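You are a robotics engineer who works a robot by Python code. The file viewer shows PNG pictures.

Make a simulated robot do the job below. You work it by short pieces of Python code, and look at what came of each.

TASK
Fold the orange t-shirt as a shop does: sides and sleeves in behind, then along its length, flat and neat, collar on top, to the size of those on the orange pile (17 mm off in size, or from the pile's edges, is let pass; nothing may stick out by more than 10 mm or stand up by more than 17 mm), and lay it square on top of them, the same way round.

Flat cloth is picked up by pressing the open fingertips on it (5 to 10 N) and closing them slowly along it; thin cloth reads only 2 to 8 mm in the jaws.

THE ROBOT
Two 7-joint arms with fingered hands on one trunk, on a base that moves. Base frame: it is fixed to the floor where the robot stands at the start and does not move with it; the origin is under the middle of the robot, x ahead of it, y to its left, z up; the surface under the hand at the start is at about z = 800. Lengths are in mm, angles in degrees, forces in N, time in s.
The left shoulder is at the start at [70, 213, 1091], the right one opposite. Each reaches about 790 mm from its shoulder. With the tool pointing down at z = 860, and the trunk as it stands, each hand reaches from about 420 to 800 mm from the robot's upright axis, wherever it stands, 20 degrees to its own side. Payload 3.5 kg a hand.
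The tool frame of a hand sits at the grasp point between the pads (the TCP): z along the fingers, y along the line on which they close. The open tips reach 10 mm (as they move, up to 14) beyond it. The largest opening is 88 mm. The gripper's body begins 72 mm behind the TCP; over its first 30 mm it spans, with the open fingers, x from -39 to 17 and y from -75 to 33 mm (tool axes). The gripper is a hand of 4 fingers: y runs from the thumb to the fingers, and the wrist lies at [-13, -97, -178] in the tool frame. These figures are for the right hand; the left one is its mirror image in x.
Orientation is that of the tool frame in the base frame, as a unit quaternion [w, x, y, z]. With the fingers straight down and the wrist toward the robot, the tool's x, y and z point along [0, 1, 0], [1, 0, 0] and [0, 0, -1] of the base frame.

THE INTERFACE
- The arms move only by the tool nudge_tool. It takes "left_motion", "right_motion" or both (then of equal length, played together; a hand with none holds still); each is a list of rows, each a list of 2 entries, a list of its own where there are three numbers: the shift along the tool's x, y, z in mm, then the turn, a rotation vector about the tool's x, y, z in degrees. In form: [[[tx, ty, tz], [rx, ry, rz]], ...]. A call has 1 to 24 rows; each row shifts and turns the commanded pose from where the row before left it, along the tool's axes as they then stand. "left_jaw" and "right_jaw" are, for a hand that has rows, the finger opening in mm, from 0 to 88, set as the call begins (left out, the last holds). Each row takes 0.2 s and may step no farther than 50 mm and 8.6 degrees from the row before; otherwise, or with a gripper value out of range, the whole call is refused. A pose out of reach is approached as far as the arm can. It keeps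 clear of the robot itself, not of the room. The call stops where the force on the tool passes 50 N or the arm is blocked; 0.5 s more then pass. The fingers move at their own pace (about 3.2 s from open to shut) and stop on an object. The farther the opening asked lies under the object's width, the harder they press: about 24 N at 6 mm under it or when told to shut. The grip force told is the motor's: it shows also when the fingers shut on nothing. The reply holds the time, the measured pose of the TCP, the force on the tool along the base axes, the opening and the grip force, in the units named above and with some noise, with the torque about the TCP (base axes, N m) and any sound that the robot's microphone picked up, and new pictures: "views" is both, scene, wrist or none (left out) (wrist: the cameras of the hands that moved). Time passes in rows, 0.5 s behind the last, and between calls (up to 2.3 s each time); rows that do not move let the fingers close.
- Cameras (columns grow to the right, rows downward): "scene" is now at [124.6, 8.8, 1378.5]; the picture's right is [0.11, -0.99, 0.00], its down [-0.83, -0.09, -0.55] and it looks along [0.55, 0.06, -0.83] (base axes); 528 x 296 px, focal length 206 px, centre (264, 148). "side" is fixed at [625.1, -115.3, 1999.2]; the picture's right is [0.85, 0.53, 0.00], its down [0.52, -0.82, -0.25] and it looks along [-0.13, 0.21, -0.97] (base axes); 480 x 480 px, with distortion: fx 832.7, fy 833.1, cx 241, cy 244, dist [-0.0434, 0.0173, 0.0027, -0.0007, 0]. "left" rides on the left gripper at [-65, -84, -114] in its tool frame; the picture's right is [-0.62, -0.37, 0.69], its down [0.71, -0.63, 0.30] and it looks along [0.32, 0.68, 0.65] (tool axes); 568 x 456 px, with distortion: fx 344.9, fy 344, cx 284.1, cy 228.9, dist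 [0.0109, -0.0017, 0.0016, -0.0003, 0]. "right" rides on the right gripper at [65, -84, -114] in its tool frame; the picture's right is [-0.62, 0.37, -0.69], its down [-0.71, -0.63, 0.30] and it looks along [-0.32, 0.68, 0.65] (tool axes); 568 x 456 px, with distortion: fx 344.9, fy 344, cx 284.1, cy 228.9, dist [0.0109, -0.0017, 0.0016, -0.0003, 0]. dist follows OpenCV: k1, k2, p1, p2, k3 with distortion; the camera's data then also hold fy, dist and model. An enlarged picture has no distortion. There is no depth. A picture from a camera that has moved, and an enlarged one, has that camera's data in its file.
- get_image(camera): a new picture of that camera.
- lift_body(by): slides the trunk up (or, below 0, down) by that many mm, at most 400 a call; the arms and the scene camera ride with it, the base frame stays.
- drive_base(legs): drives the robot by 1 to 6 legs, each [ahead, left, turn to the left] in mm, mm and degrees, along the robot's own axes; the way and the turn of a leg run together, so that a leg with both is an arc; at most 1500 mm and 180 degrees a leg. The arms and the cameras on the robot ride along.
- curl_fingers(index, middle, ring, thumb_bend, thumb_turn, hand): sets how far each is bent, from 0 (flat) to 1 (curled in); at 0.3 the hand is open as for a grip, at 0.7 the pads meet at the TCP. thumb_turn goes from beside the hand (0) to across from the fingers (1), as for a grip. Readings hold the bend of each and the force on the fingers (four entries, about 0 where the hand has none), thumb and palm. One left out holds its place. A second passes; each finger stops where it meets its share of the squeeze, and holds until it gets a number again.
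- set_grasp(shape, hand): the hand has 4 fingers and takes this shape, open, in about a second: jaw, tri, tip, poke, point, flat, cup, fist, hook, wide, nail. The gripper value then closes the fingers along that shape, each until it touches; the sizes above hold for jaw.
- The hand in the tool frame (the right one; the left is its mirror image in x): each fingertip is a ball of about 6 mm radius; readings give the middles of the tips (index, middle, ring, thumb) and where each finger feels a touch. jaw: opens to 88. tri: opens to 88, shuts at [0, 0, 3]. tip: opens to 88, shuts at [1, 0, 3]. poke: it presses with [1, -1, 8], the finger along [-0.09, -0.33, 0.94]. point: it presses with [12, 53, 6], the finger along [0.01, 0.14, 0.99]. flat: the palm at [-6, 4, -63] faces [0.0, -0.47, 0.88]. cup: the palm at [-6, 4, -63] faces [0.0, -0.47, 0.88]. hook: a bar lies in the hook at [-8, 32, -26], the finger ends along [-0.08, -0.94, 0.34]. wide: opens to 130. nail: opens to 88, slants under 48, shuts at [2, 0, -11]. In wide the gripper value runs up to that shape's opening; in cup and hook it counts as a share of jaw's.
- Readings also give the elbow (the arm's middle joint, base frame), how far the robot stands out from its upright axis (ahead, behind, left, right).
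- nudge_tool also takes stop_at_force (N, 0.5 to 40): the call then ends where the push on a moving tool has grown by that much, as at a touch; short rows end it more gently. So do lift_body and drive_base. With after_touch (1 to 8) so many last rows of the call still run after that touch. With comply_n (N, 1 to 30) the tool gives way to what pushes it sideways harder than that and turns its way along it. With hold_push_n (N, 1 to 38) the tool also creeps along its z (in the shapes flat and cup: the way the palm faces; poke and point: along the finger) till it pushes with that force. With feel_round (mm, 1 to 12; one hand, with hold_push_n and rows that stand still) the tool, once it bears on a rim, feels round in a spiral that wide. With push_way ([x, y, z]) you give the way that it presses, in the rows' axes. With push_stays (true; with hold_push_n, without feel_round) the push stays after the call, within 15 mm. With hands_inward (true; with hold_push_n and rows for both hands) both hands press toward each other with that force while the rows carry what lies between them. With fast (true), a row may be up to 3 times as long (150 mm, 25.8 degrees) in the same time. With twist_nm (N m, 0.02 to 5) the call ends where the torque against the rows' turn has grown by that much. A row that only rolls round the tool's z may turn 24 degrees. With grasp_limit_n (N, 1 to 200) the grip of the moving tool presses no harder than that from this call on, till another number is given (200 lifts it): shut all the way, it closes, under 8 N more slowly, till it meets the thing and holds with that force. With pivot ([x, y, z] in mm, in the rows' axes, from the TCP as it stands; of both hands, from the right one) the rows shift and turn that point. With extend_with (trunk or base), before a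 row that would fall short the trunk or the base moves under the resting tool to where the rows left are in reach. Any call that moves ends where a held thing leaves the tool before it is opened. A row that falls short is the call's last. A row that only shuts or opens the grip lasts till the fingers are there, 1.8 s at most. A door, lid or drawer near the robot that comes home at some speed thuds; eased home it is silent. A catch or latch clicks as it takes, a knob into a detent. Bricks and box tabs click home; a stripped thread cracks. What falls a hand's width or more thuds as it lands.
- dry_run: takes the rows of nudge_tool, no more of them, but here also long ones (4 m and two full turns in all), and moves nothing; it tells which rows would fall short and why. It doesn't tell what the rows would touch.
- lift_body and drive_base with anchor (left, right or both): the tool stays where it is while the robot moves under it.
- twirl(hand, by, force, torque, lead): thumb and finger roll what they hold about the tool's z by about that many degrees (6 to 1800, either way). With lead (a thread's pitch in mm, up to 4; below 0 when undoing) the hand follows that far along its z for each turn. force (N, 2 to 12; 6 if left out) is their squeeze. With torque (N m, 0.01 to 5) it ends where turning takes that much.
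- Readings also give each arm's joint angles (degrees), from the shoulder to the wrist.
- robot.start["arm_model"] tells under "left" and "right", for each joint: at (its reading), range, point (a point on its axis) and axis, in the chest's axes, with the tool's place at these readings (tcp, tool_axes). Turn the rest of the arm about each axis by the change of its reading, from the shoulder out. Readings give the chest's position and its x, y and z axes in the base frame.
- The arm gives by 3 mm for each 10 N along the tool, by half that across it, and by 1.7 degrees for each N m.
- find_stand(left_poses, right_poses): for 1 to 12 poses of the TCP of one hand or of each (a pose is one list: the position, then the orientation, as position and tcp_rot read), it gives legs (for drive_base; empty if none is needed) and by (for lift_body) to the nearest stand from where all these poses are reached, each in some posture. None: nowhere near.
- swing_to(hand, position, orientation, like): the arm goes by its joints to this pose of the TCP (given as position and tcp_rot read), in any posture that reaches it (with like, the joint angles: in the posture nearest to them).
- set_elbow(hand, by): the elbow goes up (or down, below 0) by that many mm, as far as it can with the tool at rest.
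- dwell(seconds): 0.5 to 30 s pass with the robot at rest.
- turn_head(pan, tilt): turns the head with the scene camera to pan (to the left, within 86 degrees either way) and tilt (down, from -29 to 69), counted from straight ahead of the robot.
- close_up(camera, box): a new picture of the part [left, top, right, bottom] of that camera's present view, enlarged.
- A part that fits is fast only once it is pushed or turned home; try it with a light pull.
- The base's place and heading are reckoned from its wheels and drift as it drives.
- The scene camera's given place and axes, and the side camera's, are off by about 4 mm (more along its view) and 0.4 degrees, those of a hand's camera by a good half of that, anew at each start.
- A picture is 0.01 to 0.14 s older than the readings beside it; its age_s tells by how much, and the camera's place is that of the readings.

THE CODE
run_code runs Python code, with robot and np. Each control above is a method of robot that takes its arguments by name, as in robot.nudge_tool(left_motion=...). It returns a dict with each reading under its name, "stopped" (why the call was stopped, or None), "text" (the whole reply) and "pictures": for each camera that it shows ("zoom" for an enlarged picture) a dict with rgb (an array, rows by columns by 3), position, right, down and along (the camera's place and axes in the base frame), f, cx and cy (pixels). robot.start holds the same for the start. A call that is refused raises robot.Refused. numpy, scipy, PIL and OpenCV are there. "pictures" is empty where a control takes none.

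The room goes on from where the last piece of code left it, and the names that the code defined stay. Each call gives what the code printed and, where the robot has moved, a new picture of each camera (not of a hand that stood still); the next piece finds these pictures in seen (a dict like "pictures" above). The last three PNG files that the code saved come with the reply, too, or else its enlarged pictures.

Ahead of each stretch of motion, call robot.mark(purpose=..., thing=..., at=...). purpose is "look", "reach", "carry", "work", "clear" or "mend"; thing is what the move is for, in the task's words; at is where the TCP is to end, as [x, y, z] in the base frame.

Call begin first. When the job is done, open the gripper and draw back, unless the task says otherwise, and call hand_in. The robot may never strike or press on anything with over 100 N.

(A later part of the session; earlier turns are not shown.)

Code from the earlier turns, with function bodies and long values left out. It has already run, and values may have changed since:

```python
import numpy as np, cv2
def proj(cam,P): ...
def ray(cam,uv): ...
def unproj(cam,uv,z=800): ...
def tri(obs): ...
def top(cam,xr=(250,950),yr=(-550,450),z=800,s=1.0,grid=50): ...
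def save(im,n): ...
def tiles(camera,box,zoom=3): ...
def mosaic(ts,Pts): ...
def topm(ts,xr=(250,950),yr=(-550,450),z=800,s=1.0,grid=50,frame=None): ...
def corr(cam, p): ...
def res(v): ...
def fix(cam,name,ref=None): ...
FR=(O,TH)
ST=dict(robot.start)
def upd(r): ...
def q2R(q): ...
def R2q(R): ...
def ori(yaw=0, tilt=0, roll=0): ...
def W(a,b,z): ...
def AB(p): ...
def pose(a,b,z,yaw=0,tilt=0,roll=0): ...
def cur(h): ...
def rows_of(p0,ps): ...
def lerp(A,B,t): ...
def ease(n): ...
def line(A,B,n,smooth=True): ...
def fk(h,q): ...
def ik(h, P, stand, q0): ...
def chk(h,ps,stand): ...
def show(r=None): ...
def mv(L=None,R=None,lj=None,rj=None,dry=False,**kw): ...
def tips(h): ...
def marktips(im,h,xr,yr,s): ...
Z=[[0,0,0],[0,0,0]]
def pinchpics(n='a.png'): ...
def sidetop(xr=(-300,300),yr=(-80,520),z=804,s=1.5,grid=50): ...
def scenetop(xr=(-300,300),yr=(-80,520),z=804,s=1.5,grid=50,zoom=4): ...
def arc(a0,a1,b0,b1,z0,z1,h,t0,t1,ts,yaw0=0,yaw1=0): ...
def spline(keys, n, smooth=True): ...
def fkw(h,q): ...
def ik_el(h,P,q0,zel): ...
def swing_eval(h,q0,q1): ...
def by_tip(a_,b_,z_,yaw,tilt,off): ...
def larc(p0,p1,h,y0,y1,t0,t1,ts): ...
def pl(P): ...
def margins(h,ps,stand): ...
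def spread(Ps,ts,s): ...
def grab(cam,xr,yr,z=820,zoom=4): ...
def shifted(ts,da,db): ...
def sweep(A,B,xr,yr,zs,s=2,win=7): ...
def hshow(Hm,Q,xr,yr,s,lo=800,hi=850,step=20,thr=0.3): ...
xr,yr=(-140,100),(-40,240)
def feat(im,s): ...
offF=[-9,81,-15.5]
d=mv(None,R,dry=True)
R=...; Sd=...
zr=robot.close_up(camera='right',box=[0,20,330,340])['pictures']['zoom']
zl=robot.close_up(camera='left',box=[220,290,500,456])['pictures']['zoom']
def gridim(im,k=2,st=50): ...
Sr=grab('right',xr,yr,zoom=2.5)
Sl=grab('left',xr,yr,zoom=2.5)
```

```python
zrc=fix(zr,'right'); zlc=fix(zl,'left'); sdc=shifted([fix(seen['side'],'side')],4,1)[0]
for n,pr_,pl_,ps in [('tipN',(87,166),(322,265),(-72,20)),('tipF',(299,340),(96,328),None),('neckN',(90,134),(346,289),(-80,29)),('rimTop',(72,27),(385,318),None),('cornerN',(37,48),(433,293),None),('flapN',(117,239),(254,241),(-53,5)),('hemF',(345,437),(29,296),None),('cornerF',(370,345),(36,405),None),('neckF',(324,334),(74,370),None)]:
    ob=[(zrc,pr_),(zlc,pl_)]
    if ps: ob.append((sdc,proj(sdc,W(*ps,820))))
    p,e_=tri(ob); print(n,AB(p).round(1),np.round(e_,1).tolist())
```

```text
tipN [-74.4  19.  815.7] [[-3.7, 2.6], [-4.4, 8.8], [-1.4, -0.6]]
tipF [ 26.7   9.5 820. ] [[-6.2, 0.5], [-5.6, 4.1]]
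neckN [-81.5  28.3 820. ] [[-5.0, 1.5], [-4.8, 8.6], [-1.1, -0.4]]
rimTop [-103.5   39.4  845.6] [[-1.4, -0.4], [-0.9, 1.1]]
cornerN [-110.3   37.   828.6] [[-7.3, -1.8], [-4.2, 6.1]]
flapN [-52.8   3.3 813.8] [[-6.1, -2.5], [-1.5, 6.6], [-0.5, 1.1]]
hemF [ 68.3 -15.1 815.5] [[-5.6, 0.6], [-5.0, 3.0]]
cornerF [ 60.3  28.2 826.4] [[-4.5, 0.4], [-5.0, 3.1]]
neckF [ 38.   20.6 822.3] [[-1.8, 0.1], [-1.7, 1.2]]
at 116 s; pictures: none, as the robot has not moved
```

```python
robot.mark(purpose='mend',thing='orange t-shirt: draw the collar out over the hem',at=W(50,55,820).tolist())
r=upd(robot.set_grasp(shape='jaw',hand='right'))
L=spline([cur('left'),pose(-100,45,893,-86),pose(-98,65,862,-92),pose(-98,65,828,-92)],13)
R=spline([cur('right'),pose(45,30,885,84),pose(50,54,858,86),pose(50,54,828,86)],13)
d=mv(L,R,dry=True); print(d['text'].split('\n')[0])
if 'fall short' not in d['text']:
    r=mv(L,R,lj=28,rj=28); show()
    r=upd(robot.nudge_tool(left_motion=[Z]*7,right_motion=[Z]*7,hold_push_n=5,views='wrist')); show(); pinchpics()
    print(AB(tips('left')),AB(tips('right')))
```

```text
every row is in reach
left abz [-98.5  65.6 827.9] rot [ -0.2  -0.  -91.8] F [-0.3 -0.1 -0.1] w 28.6 gf 0.2 ff [0.0, 0.1, 0.0, 0.0, 0.1, 0.0] q [102.  10.  70. 110.  32.   0. -82.]
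right abz [ 50.2  53.9 827.6] rot [-0.1 -0.1 85.7] F [0.1 0.  0.1] w 26.2 gf 6.2 ff [0.0, 0.0, 0.1, 0.0, 0.0, 0.0] q [119.  31.  32.  96.   6. -31. -97.]
t 119.5 stopped None chest [-444.1  174.9 1090.6]
left abz [-98.7  65.8 815.9] rot [ -0.1  -0.1 -91.8] F [0.2 0.1 2.1] w 28.8 gf 0.1 ff [0.0, 0.0, 0.1, 0.0, 0.0, 0.0] q [100.  10.  68. 110.  31.   1. -83.]
right abz [ 50.3  54.4 818.6] rot [ 0.  -0.2 85.8] F [-0.4  0.3  3. ] w 21.4 gf 0.7 ff [0.0, 0.0, 0.0, 0.0, 0.0, 0.0] q [117.  30.  32.  95.   5. -30. -98.]
t 121.8 stopped None chest [-445.   175.2 1090.6]
[[-104.46   45.99  813.24]
 [ -90.69   44.96  812.94]
 [ -76.25   46.01  813.94]
 [ -98.58   87.32  813.86]] [[ 46.82  69.47 815.13]
 [ 59.88  68.51 815.65]
 [ 74.11  63.04 818.26]
 [ 49.65  38.47 817.26]]
at 122 s; pictures: scene, right, left, side, a.png
```

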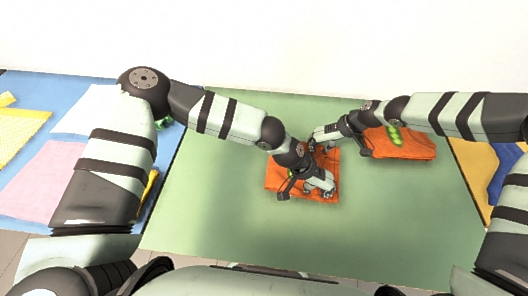

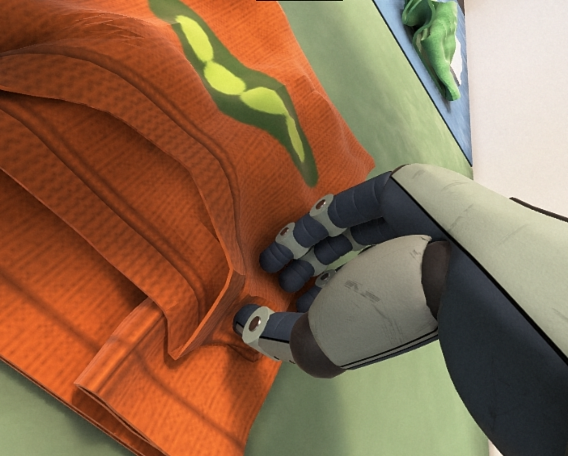

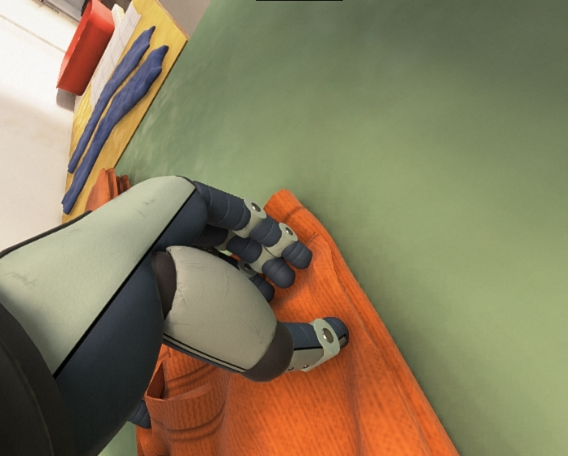

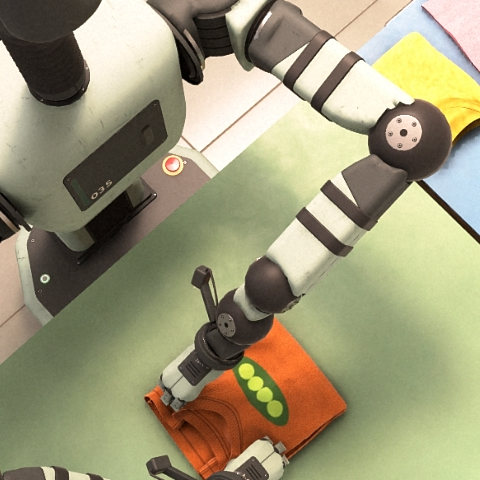

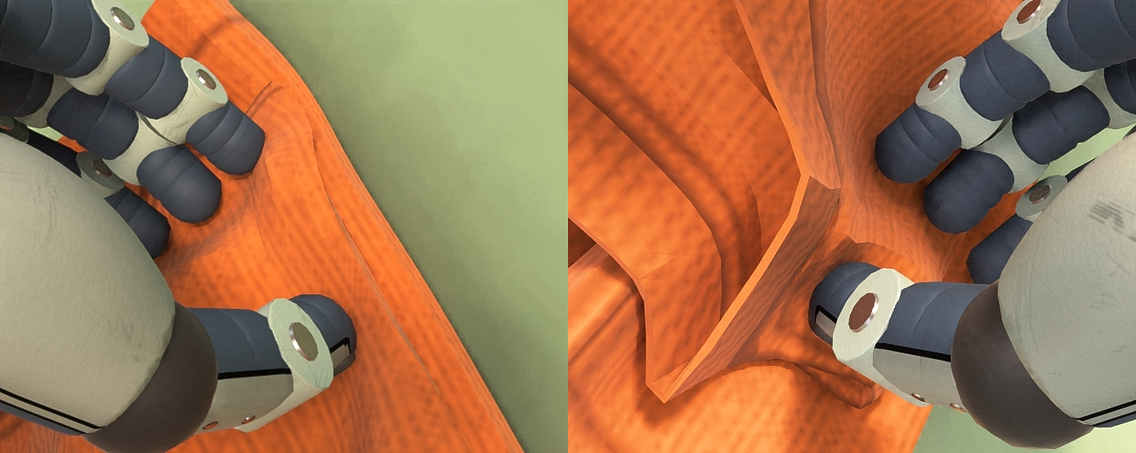

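```python
r=upd(robot.nudge_tool(left_motion=[Z]*3,right_motion=[Z]*3,hold_push_n=6)); show()
rl=[[[0,-2.2,0],[0,0,0]]]*5+[Z]*3; rr=[[[0,3.0,0],[0,0,0]]]*4+[Z]*4
r=upd(robot.nudge_tool(left_motion=rl,right_motion=rr,left_jaw=0,right_jaw=0,hold_push_n=6,grasp_limit_n=11)); show()
print(ST['left_fingertips'],ST['right_fingertips'])
pL0=AB(cur('left')[0]); pR0=AB(cur('right')[0])
L=spline([cur('left'),pose(pL0[0],pL0[1]-1,pL0[2]+20,-92),pose(pL0[0]-1,pL0[1]-8,856,-92,-6)],5)
R=spline([cur('right'),pose(pR0[0],pR0[1]-1,pR0[2]+20,86),pose(pR0[0]+1,pR0[1]-8,859,86,6)],5)
r=mv(L,R,views='wrist'); show(); pinchpics()
save(sidetop(xr=(-160,130),yr=(-60,280),z=815,s=3,grid=20),'b.png'); save(scenetop(xr=(-160,130),yr=(-60,280),z=815,s=3,grid=20,zoom=5),'c.png')
```

```text
left abz [-98.9  65.7 814.8] rot [ -0.2  -0.2 -91.8] F [0.3 0.2 5. ] w 26.9 gf 0.0 ff [0.0, 0.0, 0.0, 0.0, 0.0, 0.1] q [100.  10.  68. 110.  31.   2. -83.]
right abz [ 50.3  55.1 818. ] rot [-0.1 -0.3 85.8] F [-0.5 -0.2  5.4] w 19.7 gf 0.7 ff [0.0, 0.0, 0.0, 0.0, 0.0, 0.0] q [117.  30.  32.  95.   5. -30. -98.]
t 122.9 stopped None chest [-445.4  175.3 1090.7]
left abz [-98.3  75.9 814.7] rot [  0.   -0.2 -91.8] F [ 0.8 -0.2  5.7] w 0.0 gf 10.8 ff [0.1, 0.1, 0.0, 0.0, 0.0, 0.0] q [101.  12.  68. 111.  30.   1. -84.]
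right abz [ 51.   67.2 817.4] rot [ 0.  -0.2 85.7] F [-0.3 -1.1  6.4] w 8.7 gf 11.6 ff [0.1, 0.0, 0.0, 0.0, 0.1, 0.0] q [116.  29.  32.  95.   5. -29. -96.]
t 125.0 stopped None chest [-445.6  175.2 1090.8]
[[-4.9, 0.6, 3.4], [7.9, 0.9, 4.2], [23.1, 0.3, -0.2], [0.9, -10.9, 3.0]] [[4.7, 7.5, 1.8], [-9.9, 7.4, 2.2], [-22.9, 5.9, 0.2], [0.9, -4.9, 1.1]]
left abz [-99.4  68.7 853.7] rot [  4.7   4.9 -91.7] F [-0.2 -0.1 -0.3] w 0.0 gf 11.0 ff [0.1, 0.0, 0.0, 0.0, 0.1, 0.0] q [109.   6.  71. 109.  38.  -6. -75.]
right abz [ 52.2  57.8 856.5] rot [ 4.5 -4.5 86.1] F [-0.1  0.5 -0.3] w 4.7 gf 11.7 ff [0.0, 0.0, 0.0, 0.0, 0.0, 0.1] q [120.  34.  33.  96.   3. -35. -96.]
t 126.7 stopped None chest [-444.4  174.9 1090.7]
at 127 s; pictures: scene, right, left, side, a.png, b.png, c.png
```

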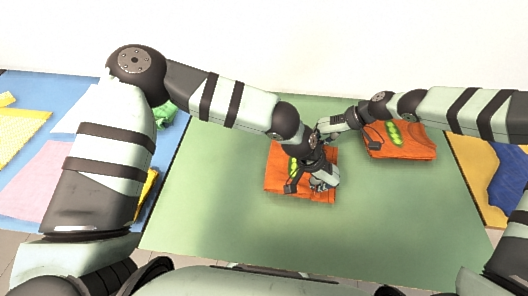

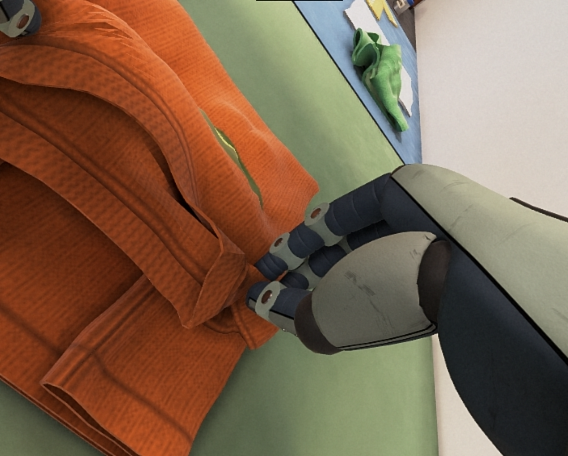

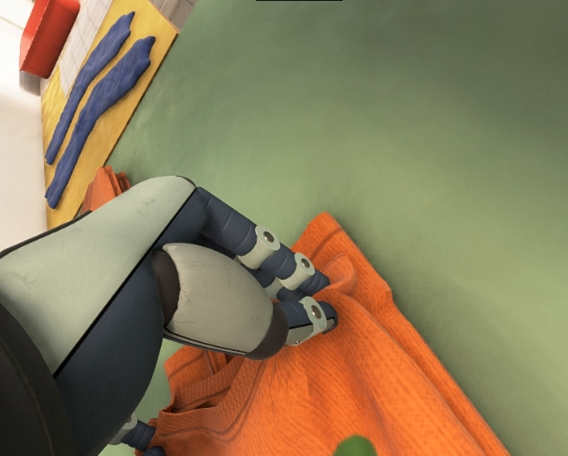

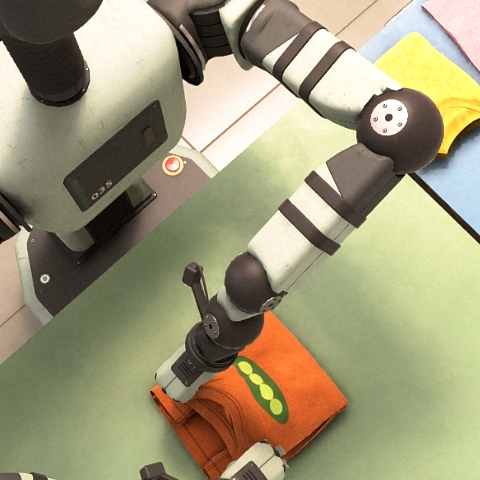

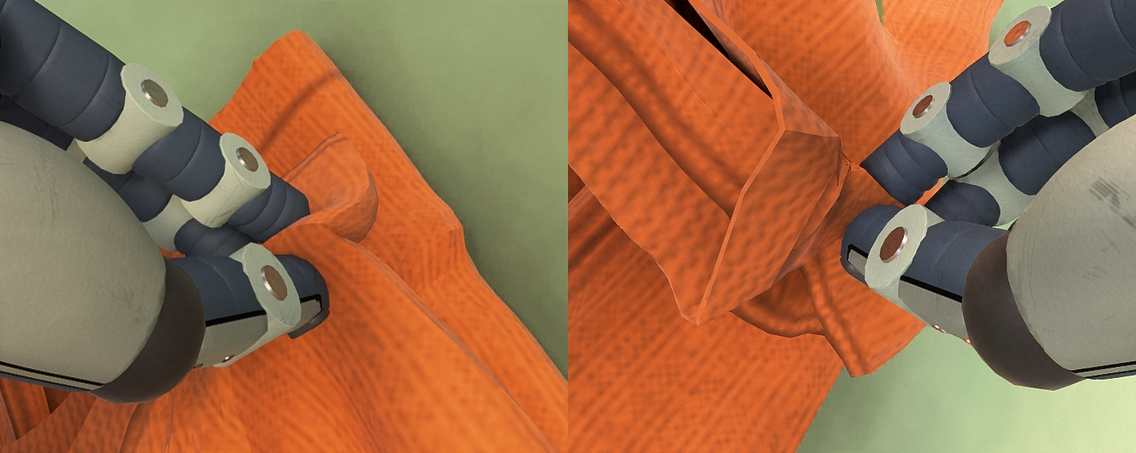

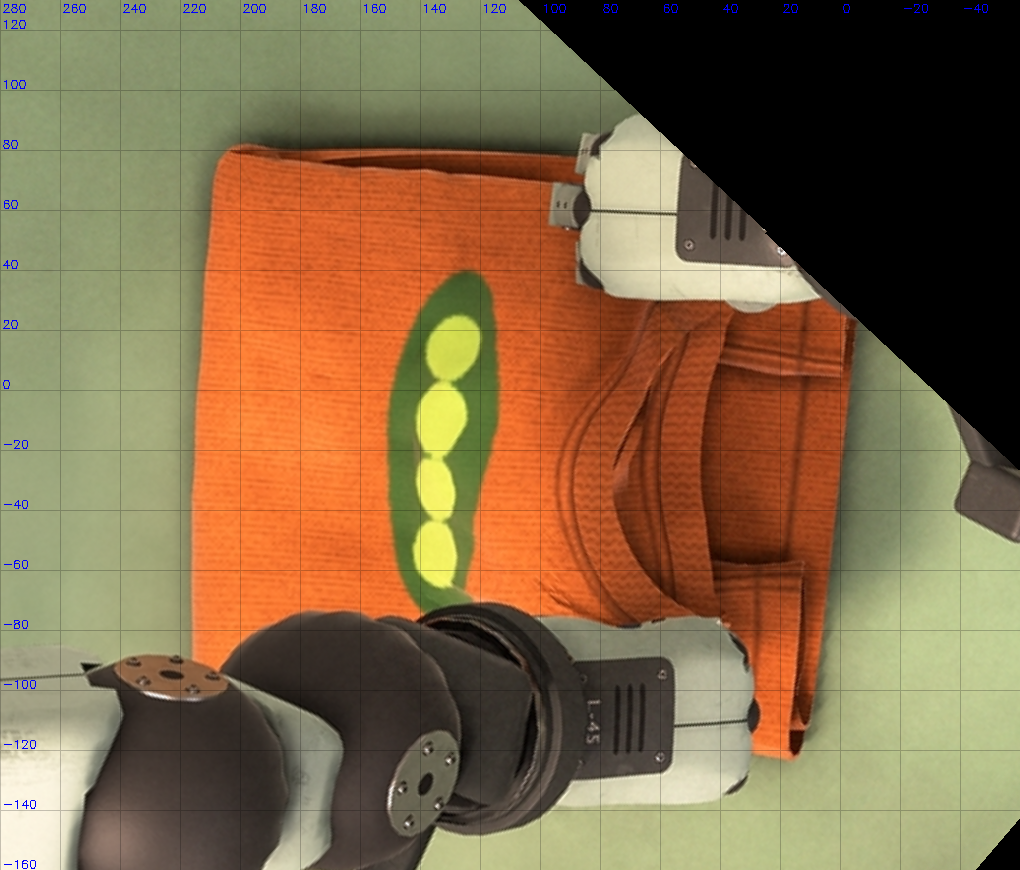

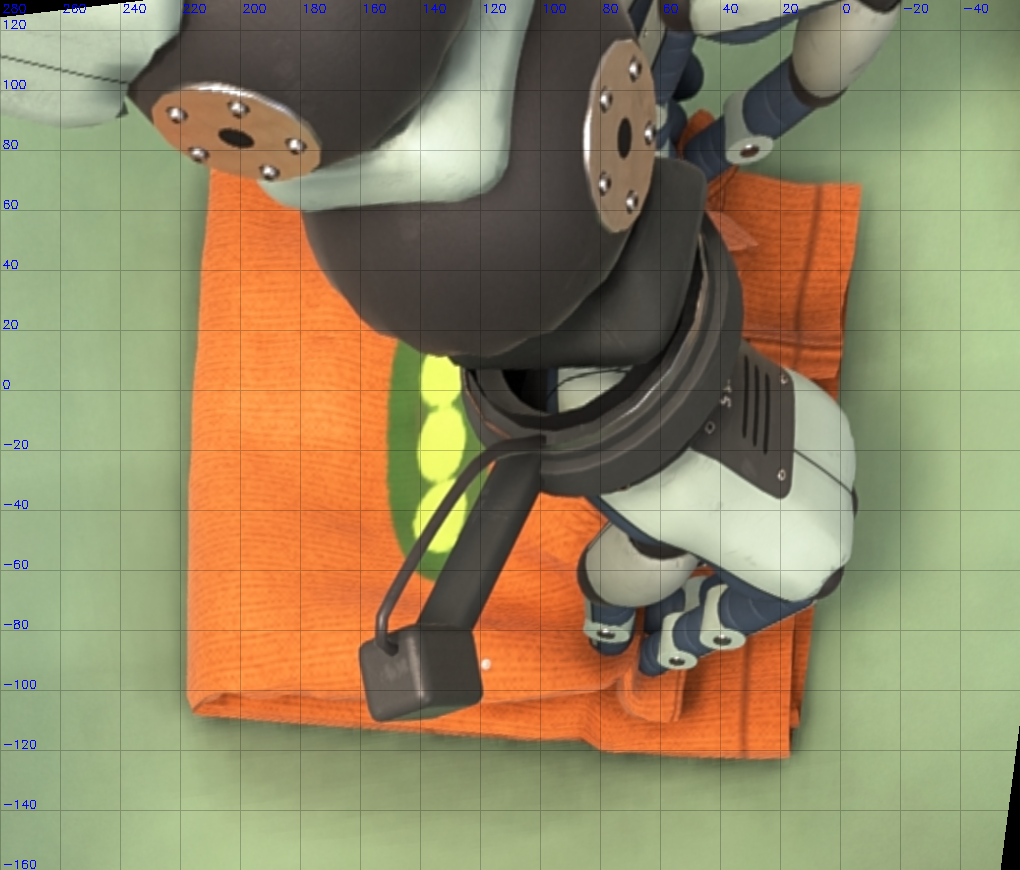

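```python
L=spline([cur('left'),pose(-101,52,860,-92,-8),pose(-103,38,856,-92,-8)],7)
R=spline([cur('right'),pose(52,38,863,86,8),pose(51,24,859,86,8)],7)
r=mv(L,R,views='wrist'); show(); pinchpics()
save(sidetop(xr=(-160,130),yr=(-60,280),z=812,s=3,grid=20),'b.png'); save(scenetop(xr=(-160,130),yr=(-60,280),z=812,s=3,grid=20,zoom=5),'c.png')
```

```text
left abz [-102.9   37.4  855.9] rot [  6.3   5.9 -91.8] F [0.1 0.2 0. ] w 0.0 gf 10.9 ff [0.0, 0.0, 0.0, 0.1, 0.0, 0.0] q [110.  -1.  72. 103.  39.  -7. -73.]
right abz [ 50.8  24.  858.2] rot [ 5.9 -6.2 85.6] F [-0.2  0.5 -0.2] w 4.7 gf 11.0 ff [0.0, 0.0, 0.0, 0.1, 0.0, 0.1] q [ 122.   39.   30.   96.    2.  -38. -100.]
t 128.7 stopped None chest [-444.4  174.3 1090.8]
at 129 s; pictures: scene, right, left, side, a.png, b.png, c.png
```

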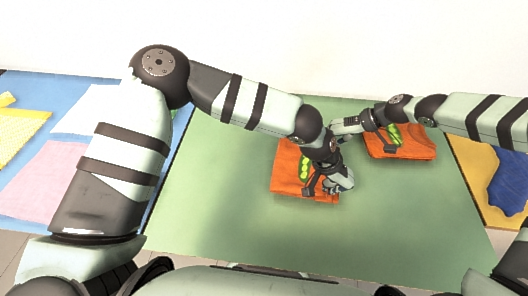

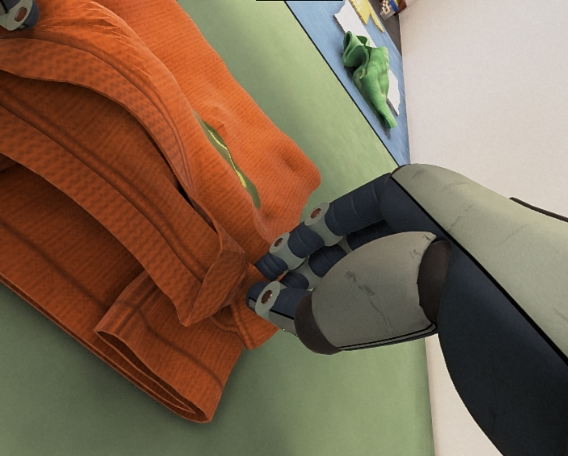

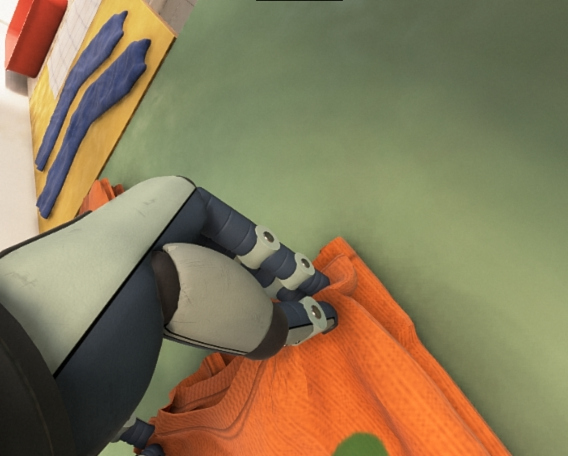

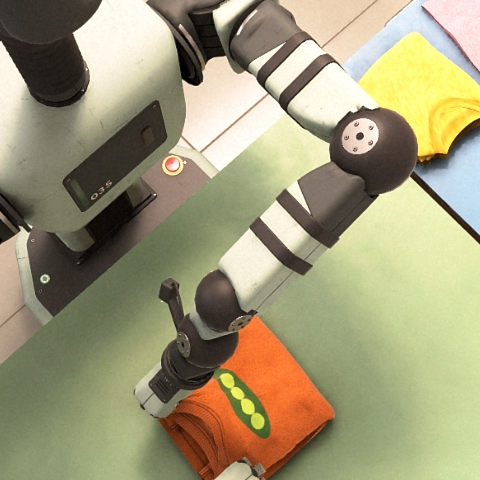

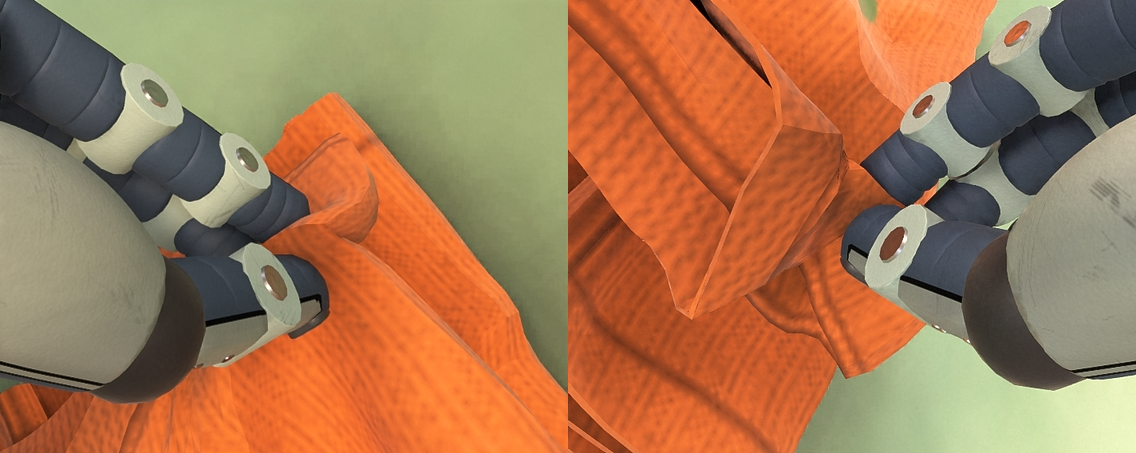

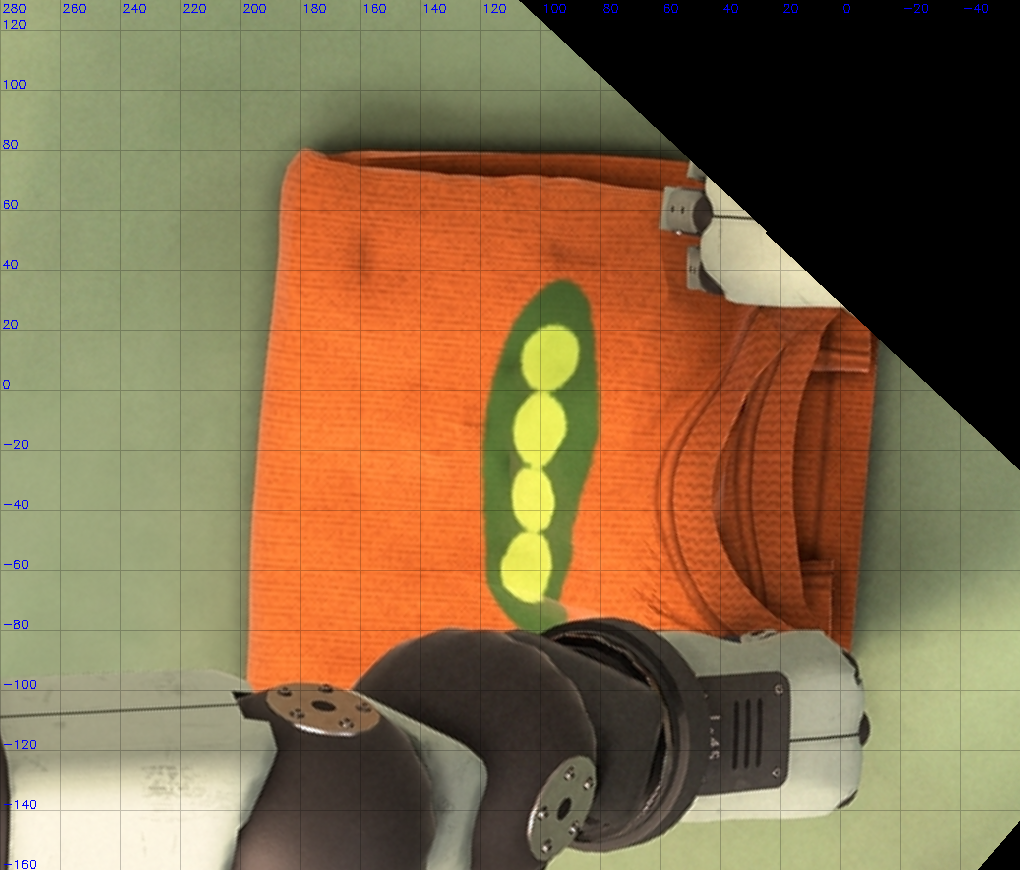

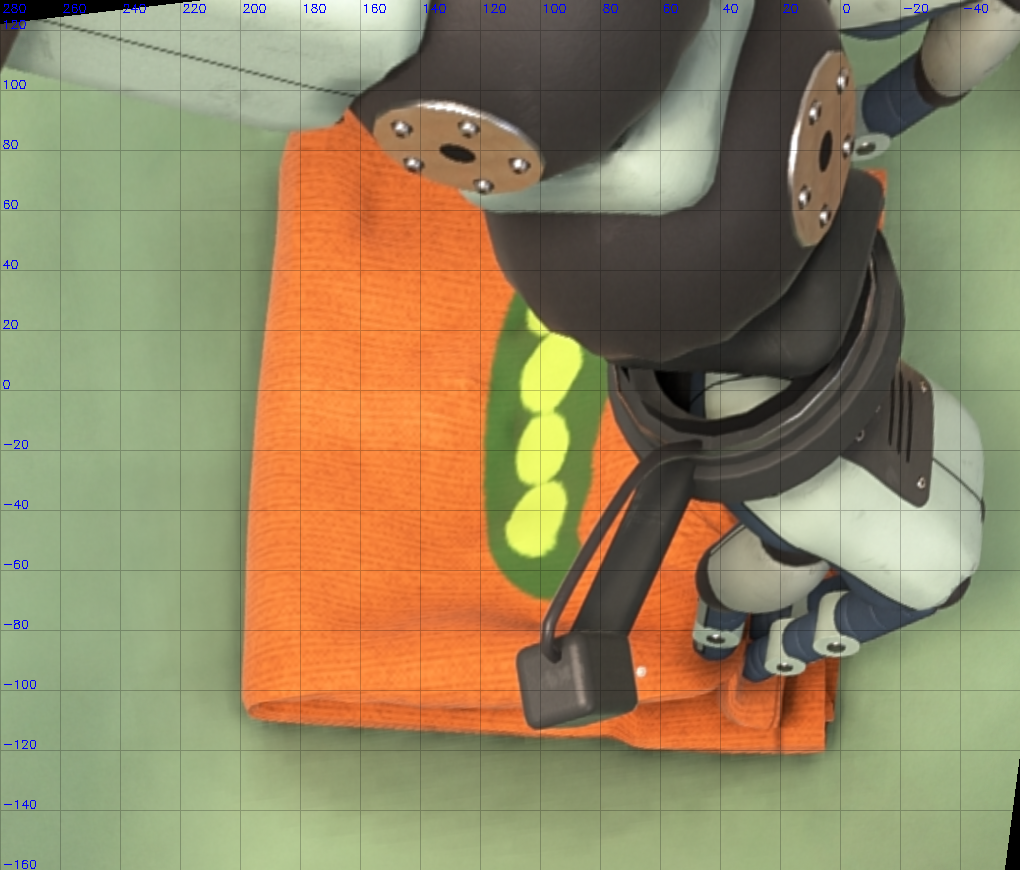

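```python
L=spline([cur('left'),pose(-101,27,848,-93,-6),pose(-100,21,832,-94,-2),pose(-100,20,820,-94,0)],7)
R=spline([cur('right'),pose(54,13,851,86,6),pose(56,8,835,86,2),pose(56,7,823,86,0)],7)
r=mv(L,R); show()
r=upd(robot.nudge_tool(left_motion=[Z]*4,right_motion=[Z]*4,hold_push_n=3)); show()
rl=[Z]+[[[0,2.4,0],[0,0,0]]]*5+[Z]; rr=[Z]+[[[0,-2.6,0],[0,0,0]]]*4+[Z]*2
r=upd(robot.nudge_tool(left_motion=rl,right_motion=rr,left_jaw=28,right_jaw=24,hold_push_n=3,views='wrist')); show(); pinchpics()
save(sidetop(xr=(-160,130),yr=(-60,280),z=815,s=3,grid=20),'b.png'); save(scenetop(xr=(-160,130),yr=(-60,280),z=815,s=3,grid=20,zoom=5),'c.png')
```

```text
left abz [-100.3   21.   820.3] rot [  0.2   0.  -94.2] F [-0.1 -0.   1.1] w 0.0 gf 10.9 ff [0.0, 0.0, 0.1, 0.1, 0.1, 0.0] q [101.   1.  69. 102.  31.  -2. -82.]
right abz [ 55.7   7.5 823.4] rot [ 0.1  0.1 86.3] F [-0.1  0.2  1.3] w 4.6 gf 11.2 ff [0.1, 0.0, 0.0, 0.1, 0.0, 0.0] q [ 120.   34.   27.   93.    4.  -36. -101.]
t 130.5 stopped None chest [-444.4  174.6 1091.2]
left abz [-100.1   20.9  819.1] rot [  0.3  -0.1 -94.2] F [ 0.4 -0.2  1.4] w 0.0 gf 10.6 ff [0.1, 0.0, 0.0, 0.0, 0.1, 0.0] q [101.   1.  69. 102.  31.  -2. -82.]
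right abz [ 55.7   6.8 822.4] rot [ 0.2  0.  86.3] F [-0.1  0.4  1.4] w 4.7 gf 11.5 ff [0.1, 0.0, 0.0, 0.0, 0.1, 0.0] q [ 119.   34.   27.   93.    4.  -36. -101.]
t 131.9 stopped None chest [-444.6  174.7 1091.2]
left abz [-100.9    8.6  815. ] rot [  0.2   0.  -94.2] F [-0.4  0.2  2.1] w 18.9 gf 1.1 ff [0.1, 0.1, 0.1, 0.0, 0.0, 0.1] q [100.  -2.  69.  99.  31.  -2. -82.]
right abz [ 55.1  -2.9 818.7] rot [ 0.2  0.  86.1] F [0.  1.  1.4] w 22.8 gf 3.5 ff [0.1, 0.0, 0.0, 0.0, 0.0, 0.0] q [ 119.   35.   26.   92.    3.  -37. -102.]
t 134.6 stopped None chest [-444.7  174.6 1091.2]
at 135 s; pictures: scene, right, left, side, a.png, b.png, c.png
```

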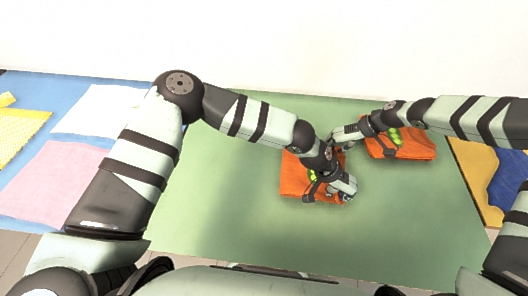

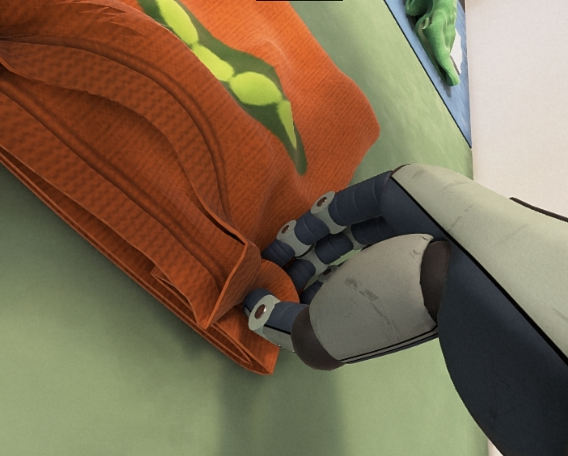

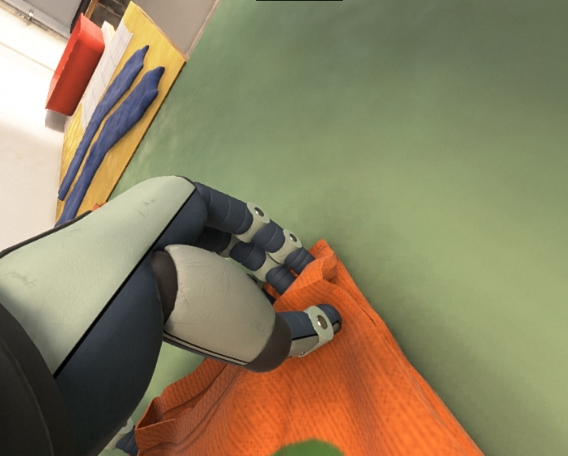

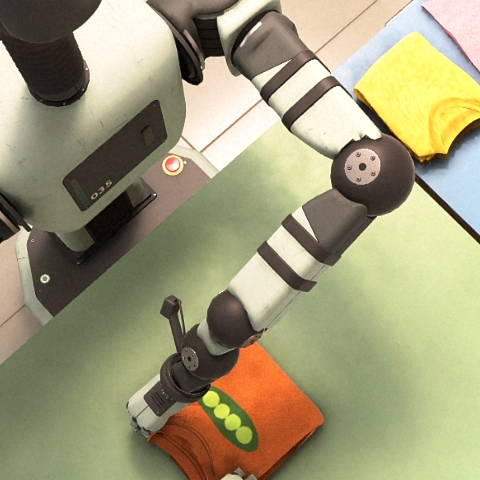

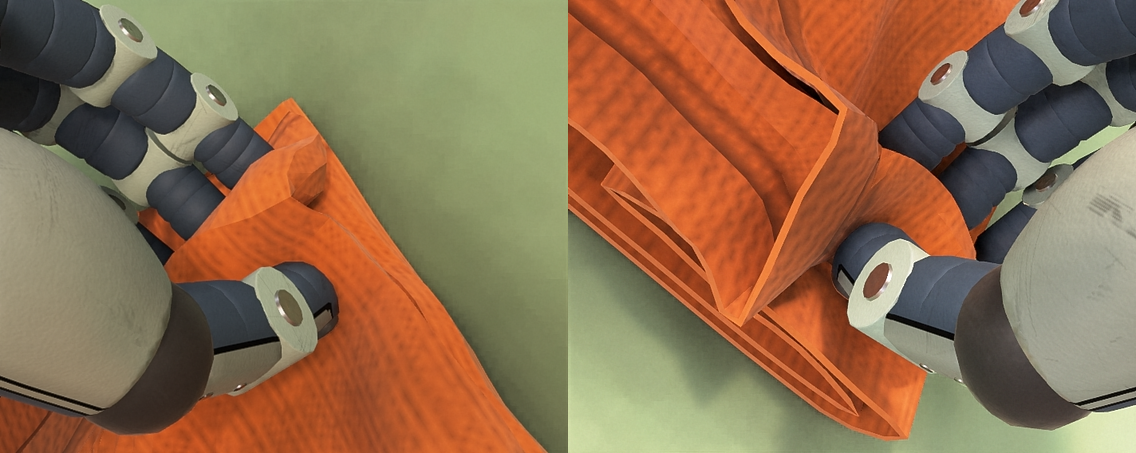

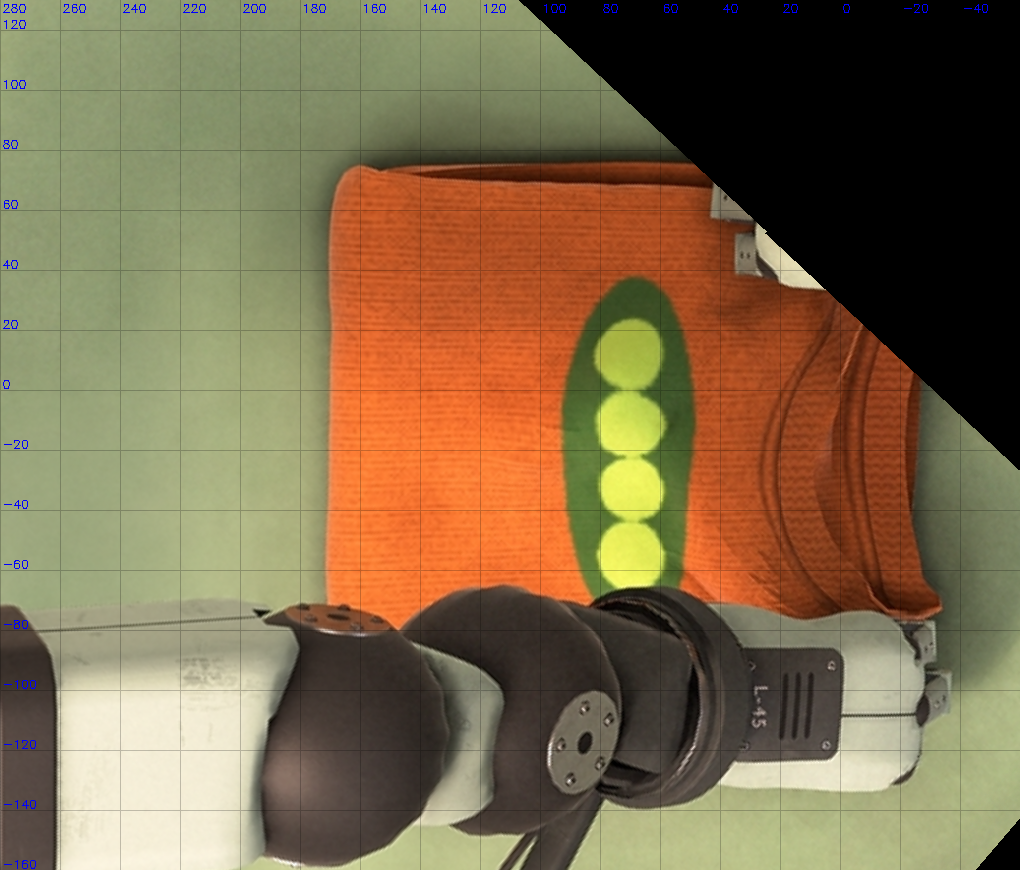

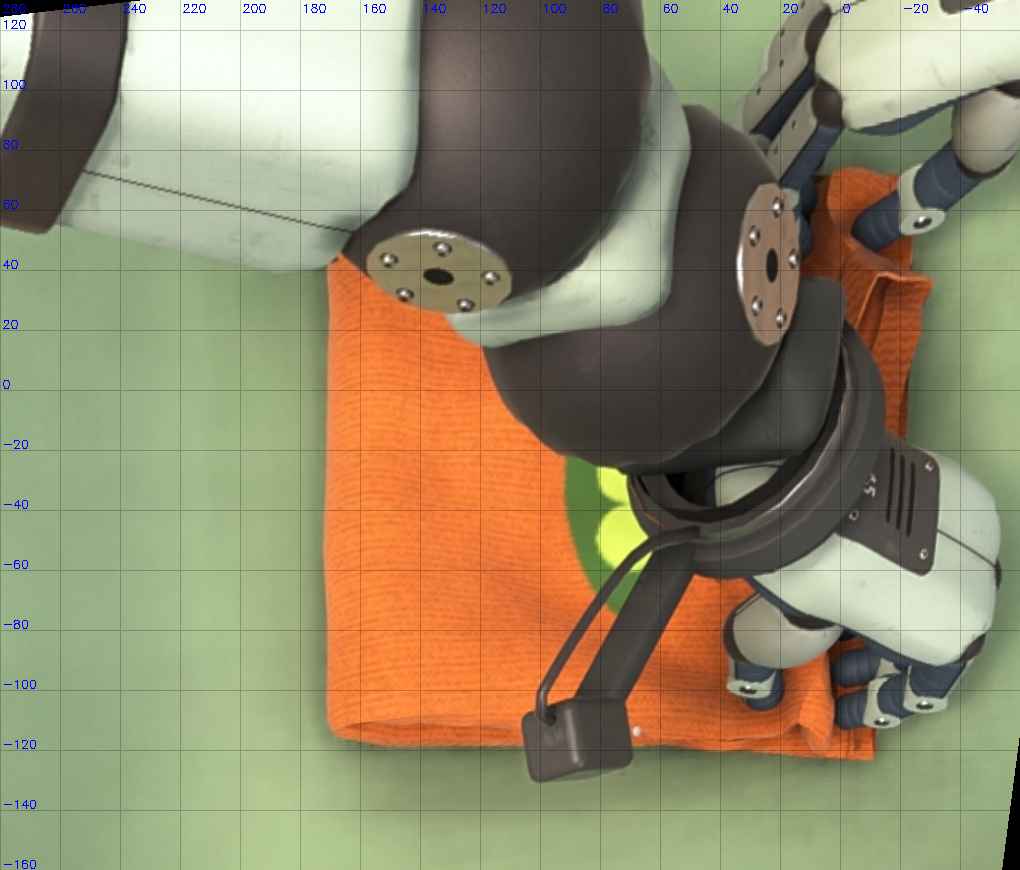

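```python
r=upd(robot.get_image(camera='left')); show(); print(AB(tips('left')),AB(tips('right')))
a=robot.close_up(camera='left',box=[120,200,420,456])['pictures']['zoom']
b=robot.close_up(camera='right',box=[0,20,330,390])['pictures']['zoom']
c=robot.close_up(camera='scene',box=[310,140,380,212])['pictures']['zoom']
save(gridim(a['rgb']),'a.png'); save(gridim(b['rgb']),'b.png'); save(gridim(c['rgb']),'c.png')
```

```text
left abz [-100.9    8.6  815. ] rot [  0.2   0.  -94.2] F [-0.4  0.2  2.1] w 18.9 gf 1.1 ff [0.1, 0.1, 0.1, 0.0, 0.0, 0.1] q [100.  -2.  69.  99.  31.  -2. -82.]
right abz [ 55.1  -2.9 818.7] rot [ 0.2  0.  86.1] F [0.  1.  1.4] w 22.8 gf 3.5 ff [0.1, 0.0, 0.0, 0.0, 0.0, 0.0] q [ 119.   35.   26.   92.    3.  -37. -102.]
t 134.6 stopped None chest [-444.7  174.6 1091.2]
[[-106.95   -5.35  812.36]
 [ -92.58   -4.9   811.49]
 [ -78.25   -3.56  815.11]
 [-100.04   23.22  813.03]] [[ 51.34  14.17 817.04]
 [ 65.47  11.11 816.8 ]
 [ 78.9    9.6  819.57]
 [ 53.76 -10.96 818.39]]
at 135 s; pictures: a.png, b.png, c.png
```

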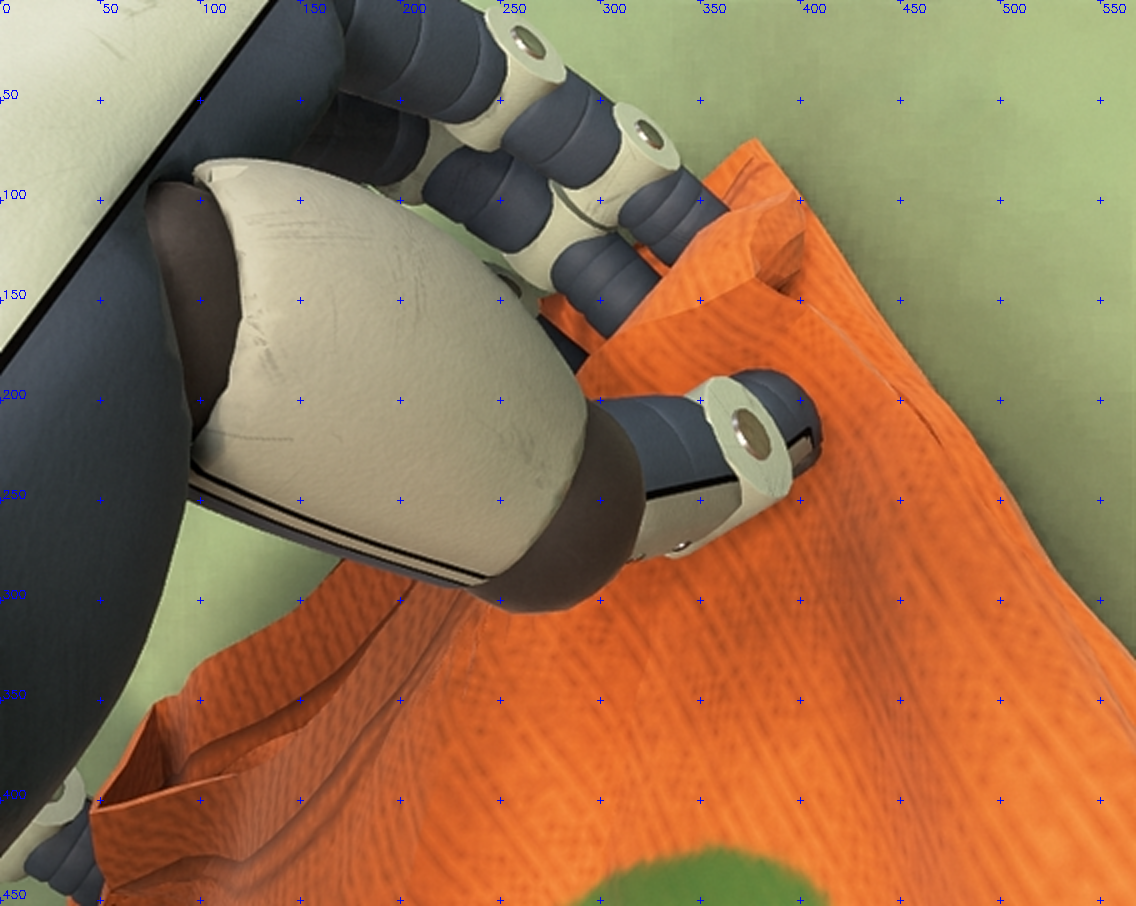

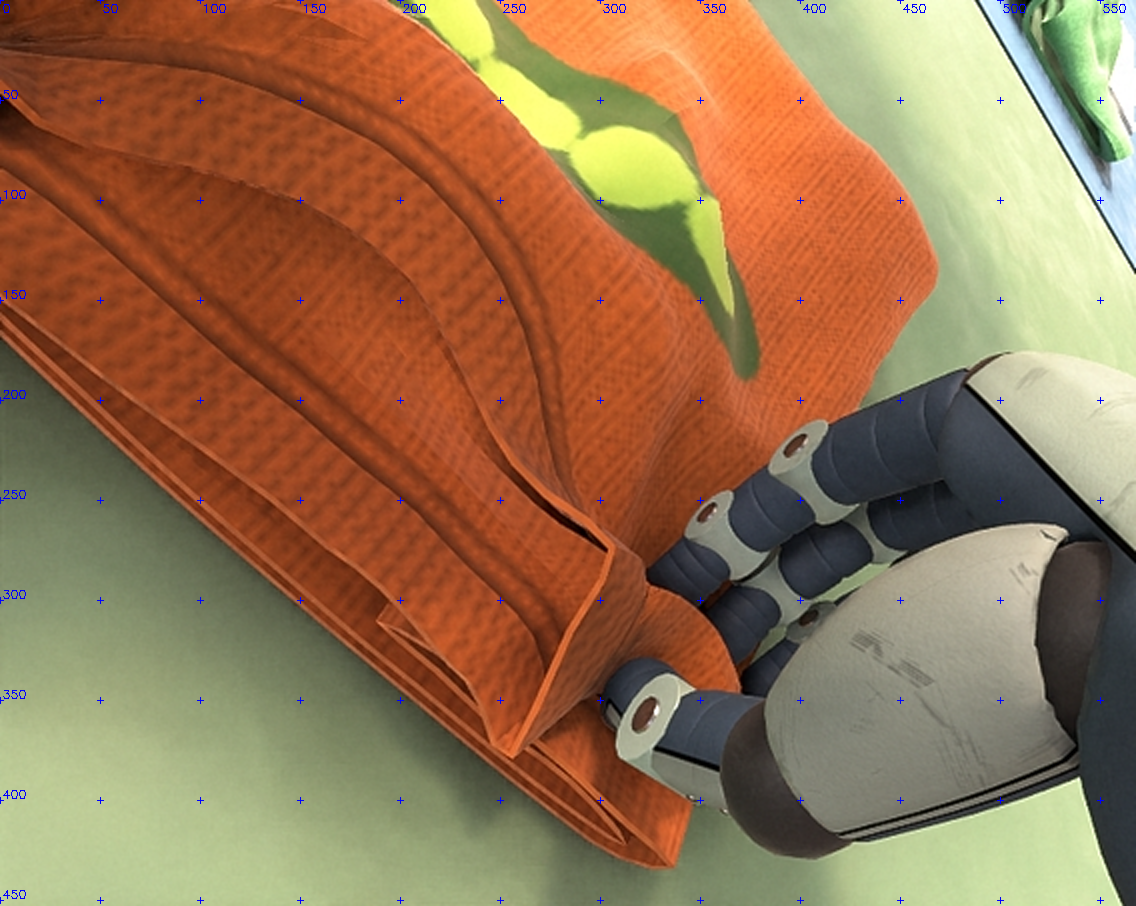

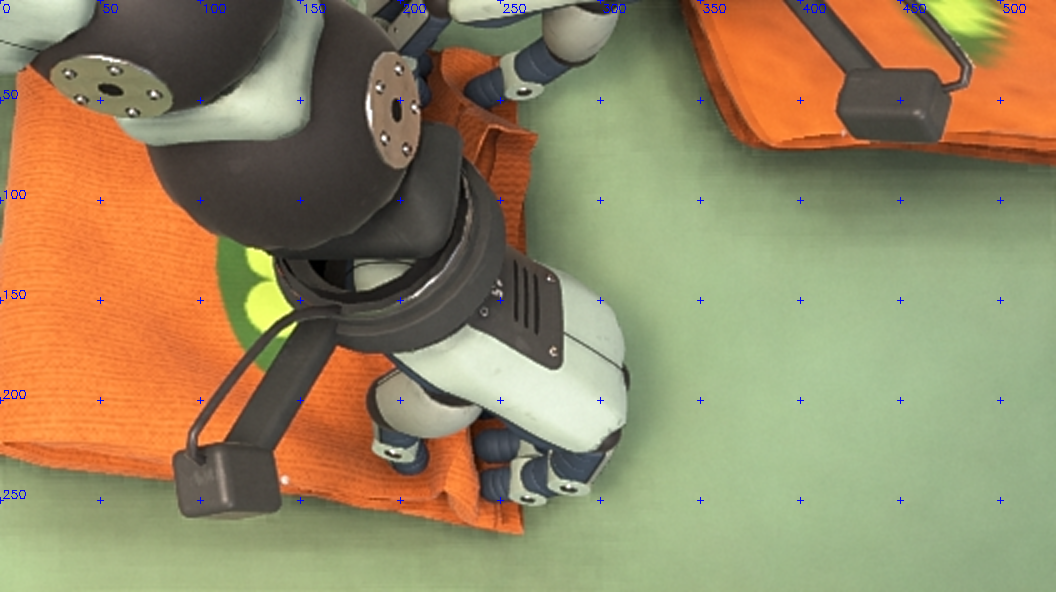

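```python
rl=[Z]+[[[0,2.2,0],[0,0,0]]]*5+[Z]; rr=[Z]+[[[0,-1.4,0],[0,0,0]]]*5+[Z]
r=upd(robot.nudge_tool(left_motion=rl,right_motion=rr,left_jaw=46,right_jaw=42,hold_push_n=2.5,views='wrist')); show(); pinchpics()
print(AB(tips('left')),AB(tips('right')))
c=robot.close_up(camera='scene',box=[310,140,380,212])['pictures']['zoom']; save(gridim(c['rgb']),'c.png')
```

```text
left abz [-101.5   -2.   814. ] rot [  0.4   0.  -94.2] F [-0.1  1.   2. ] w 45.4 gf 0.1 ff [0.1, 0.0, 0.0, 0.0, 0.0, 0.0] q [100.  -4.  69.  97.  31.  -2. -81.]
right abz [ 54.9 -10.  818.9] rot [ 0.3 -0.1 86.3] F [0.2 0.9 2.7] w 41.8 gf 0.0 ff [0.0, 0.1, 0.0, 0.1, 0.0, 0.0] q [ 120.   35.   25.   92.    3.  -38. -103.]
t 137.0 stopped None chest [-444.8  174.7 1091.2]
[[-108.69  -30.3   809.85]
 [ -94.66  -31.64  811.1 ]
 [ -80.25  -33.31  814.04]
 [ -98.9    26.53  811.53]] [[ 51.59  17.37 815.81]
 [ 66.56  14.89 815.57]
 [ 79.75  15.62 818.34]
 [ 53.35 -38.56 815.5 ]]
at 138 s; pictures: scene, right, left, side, a.png, c.png
```

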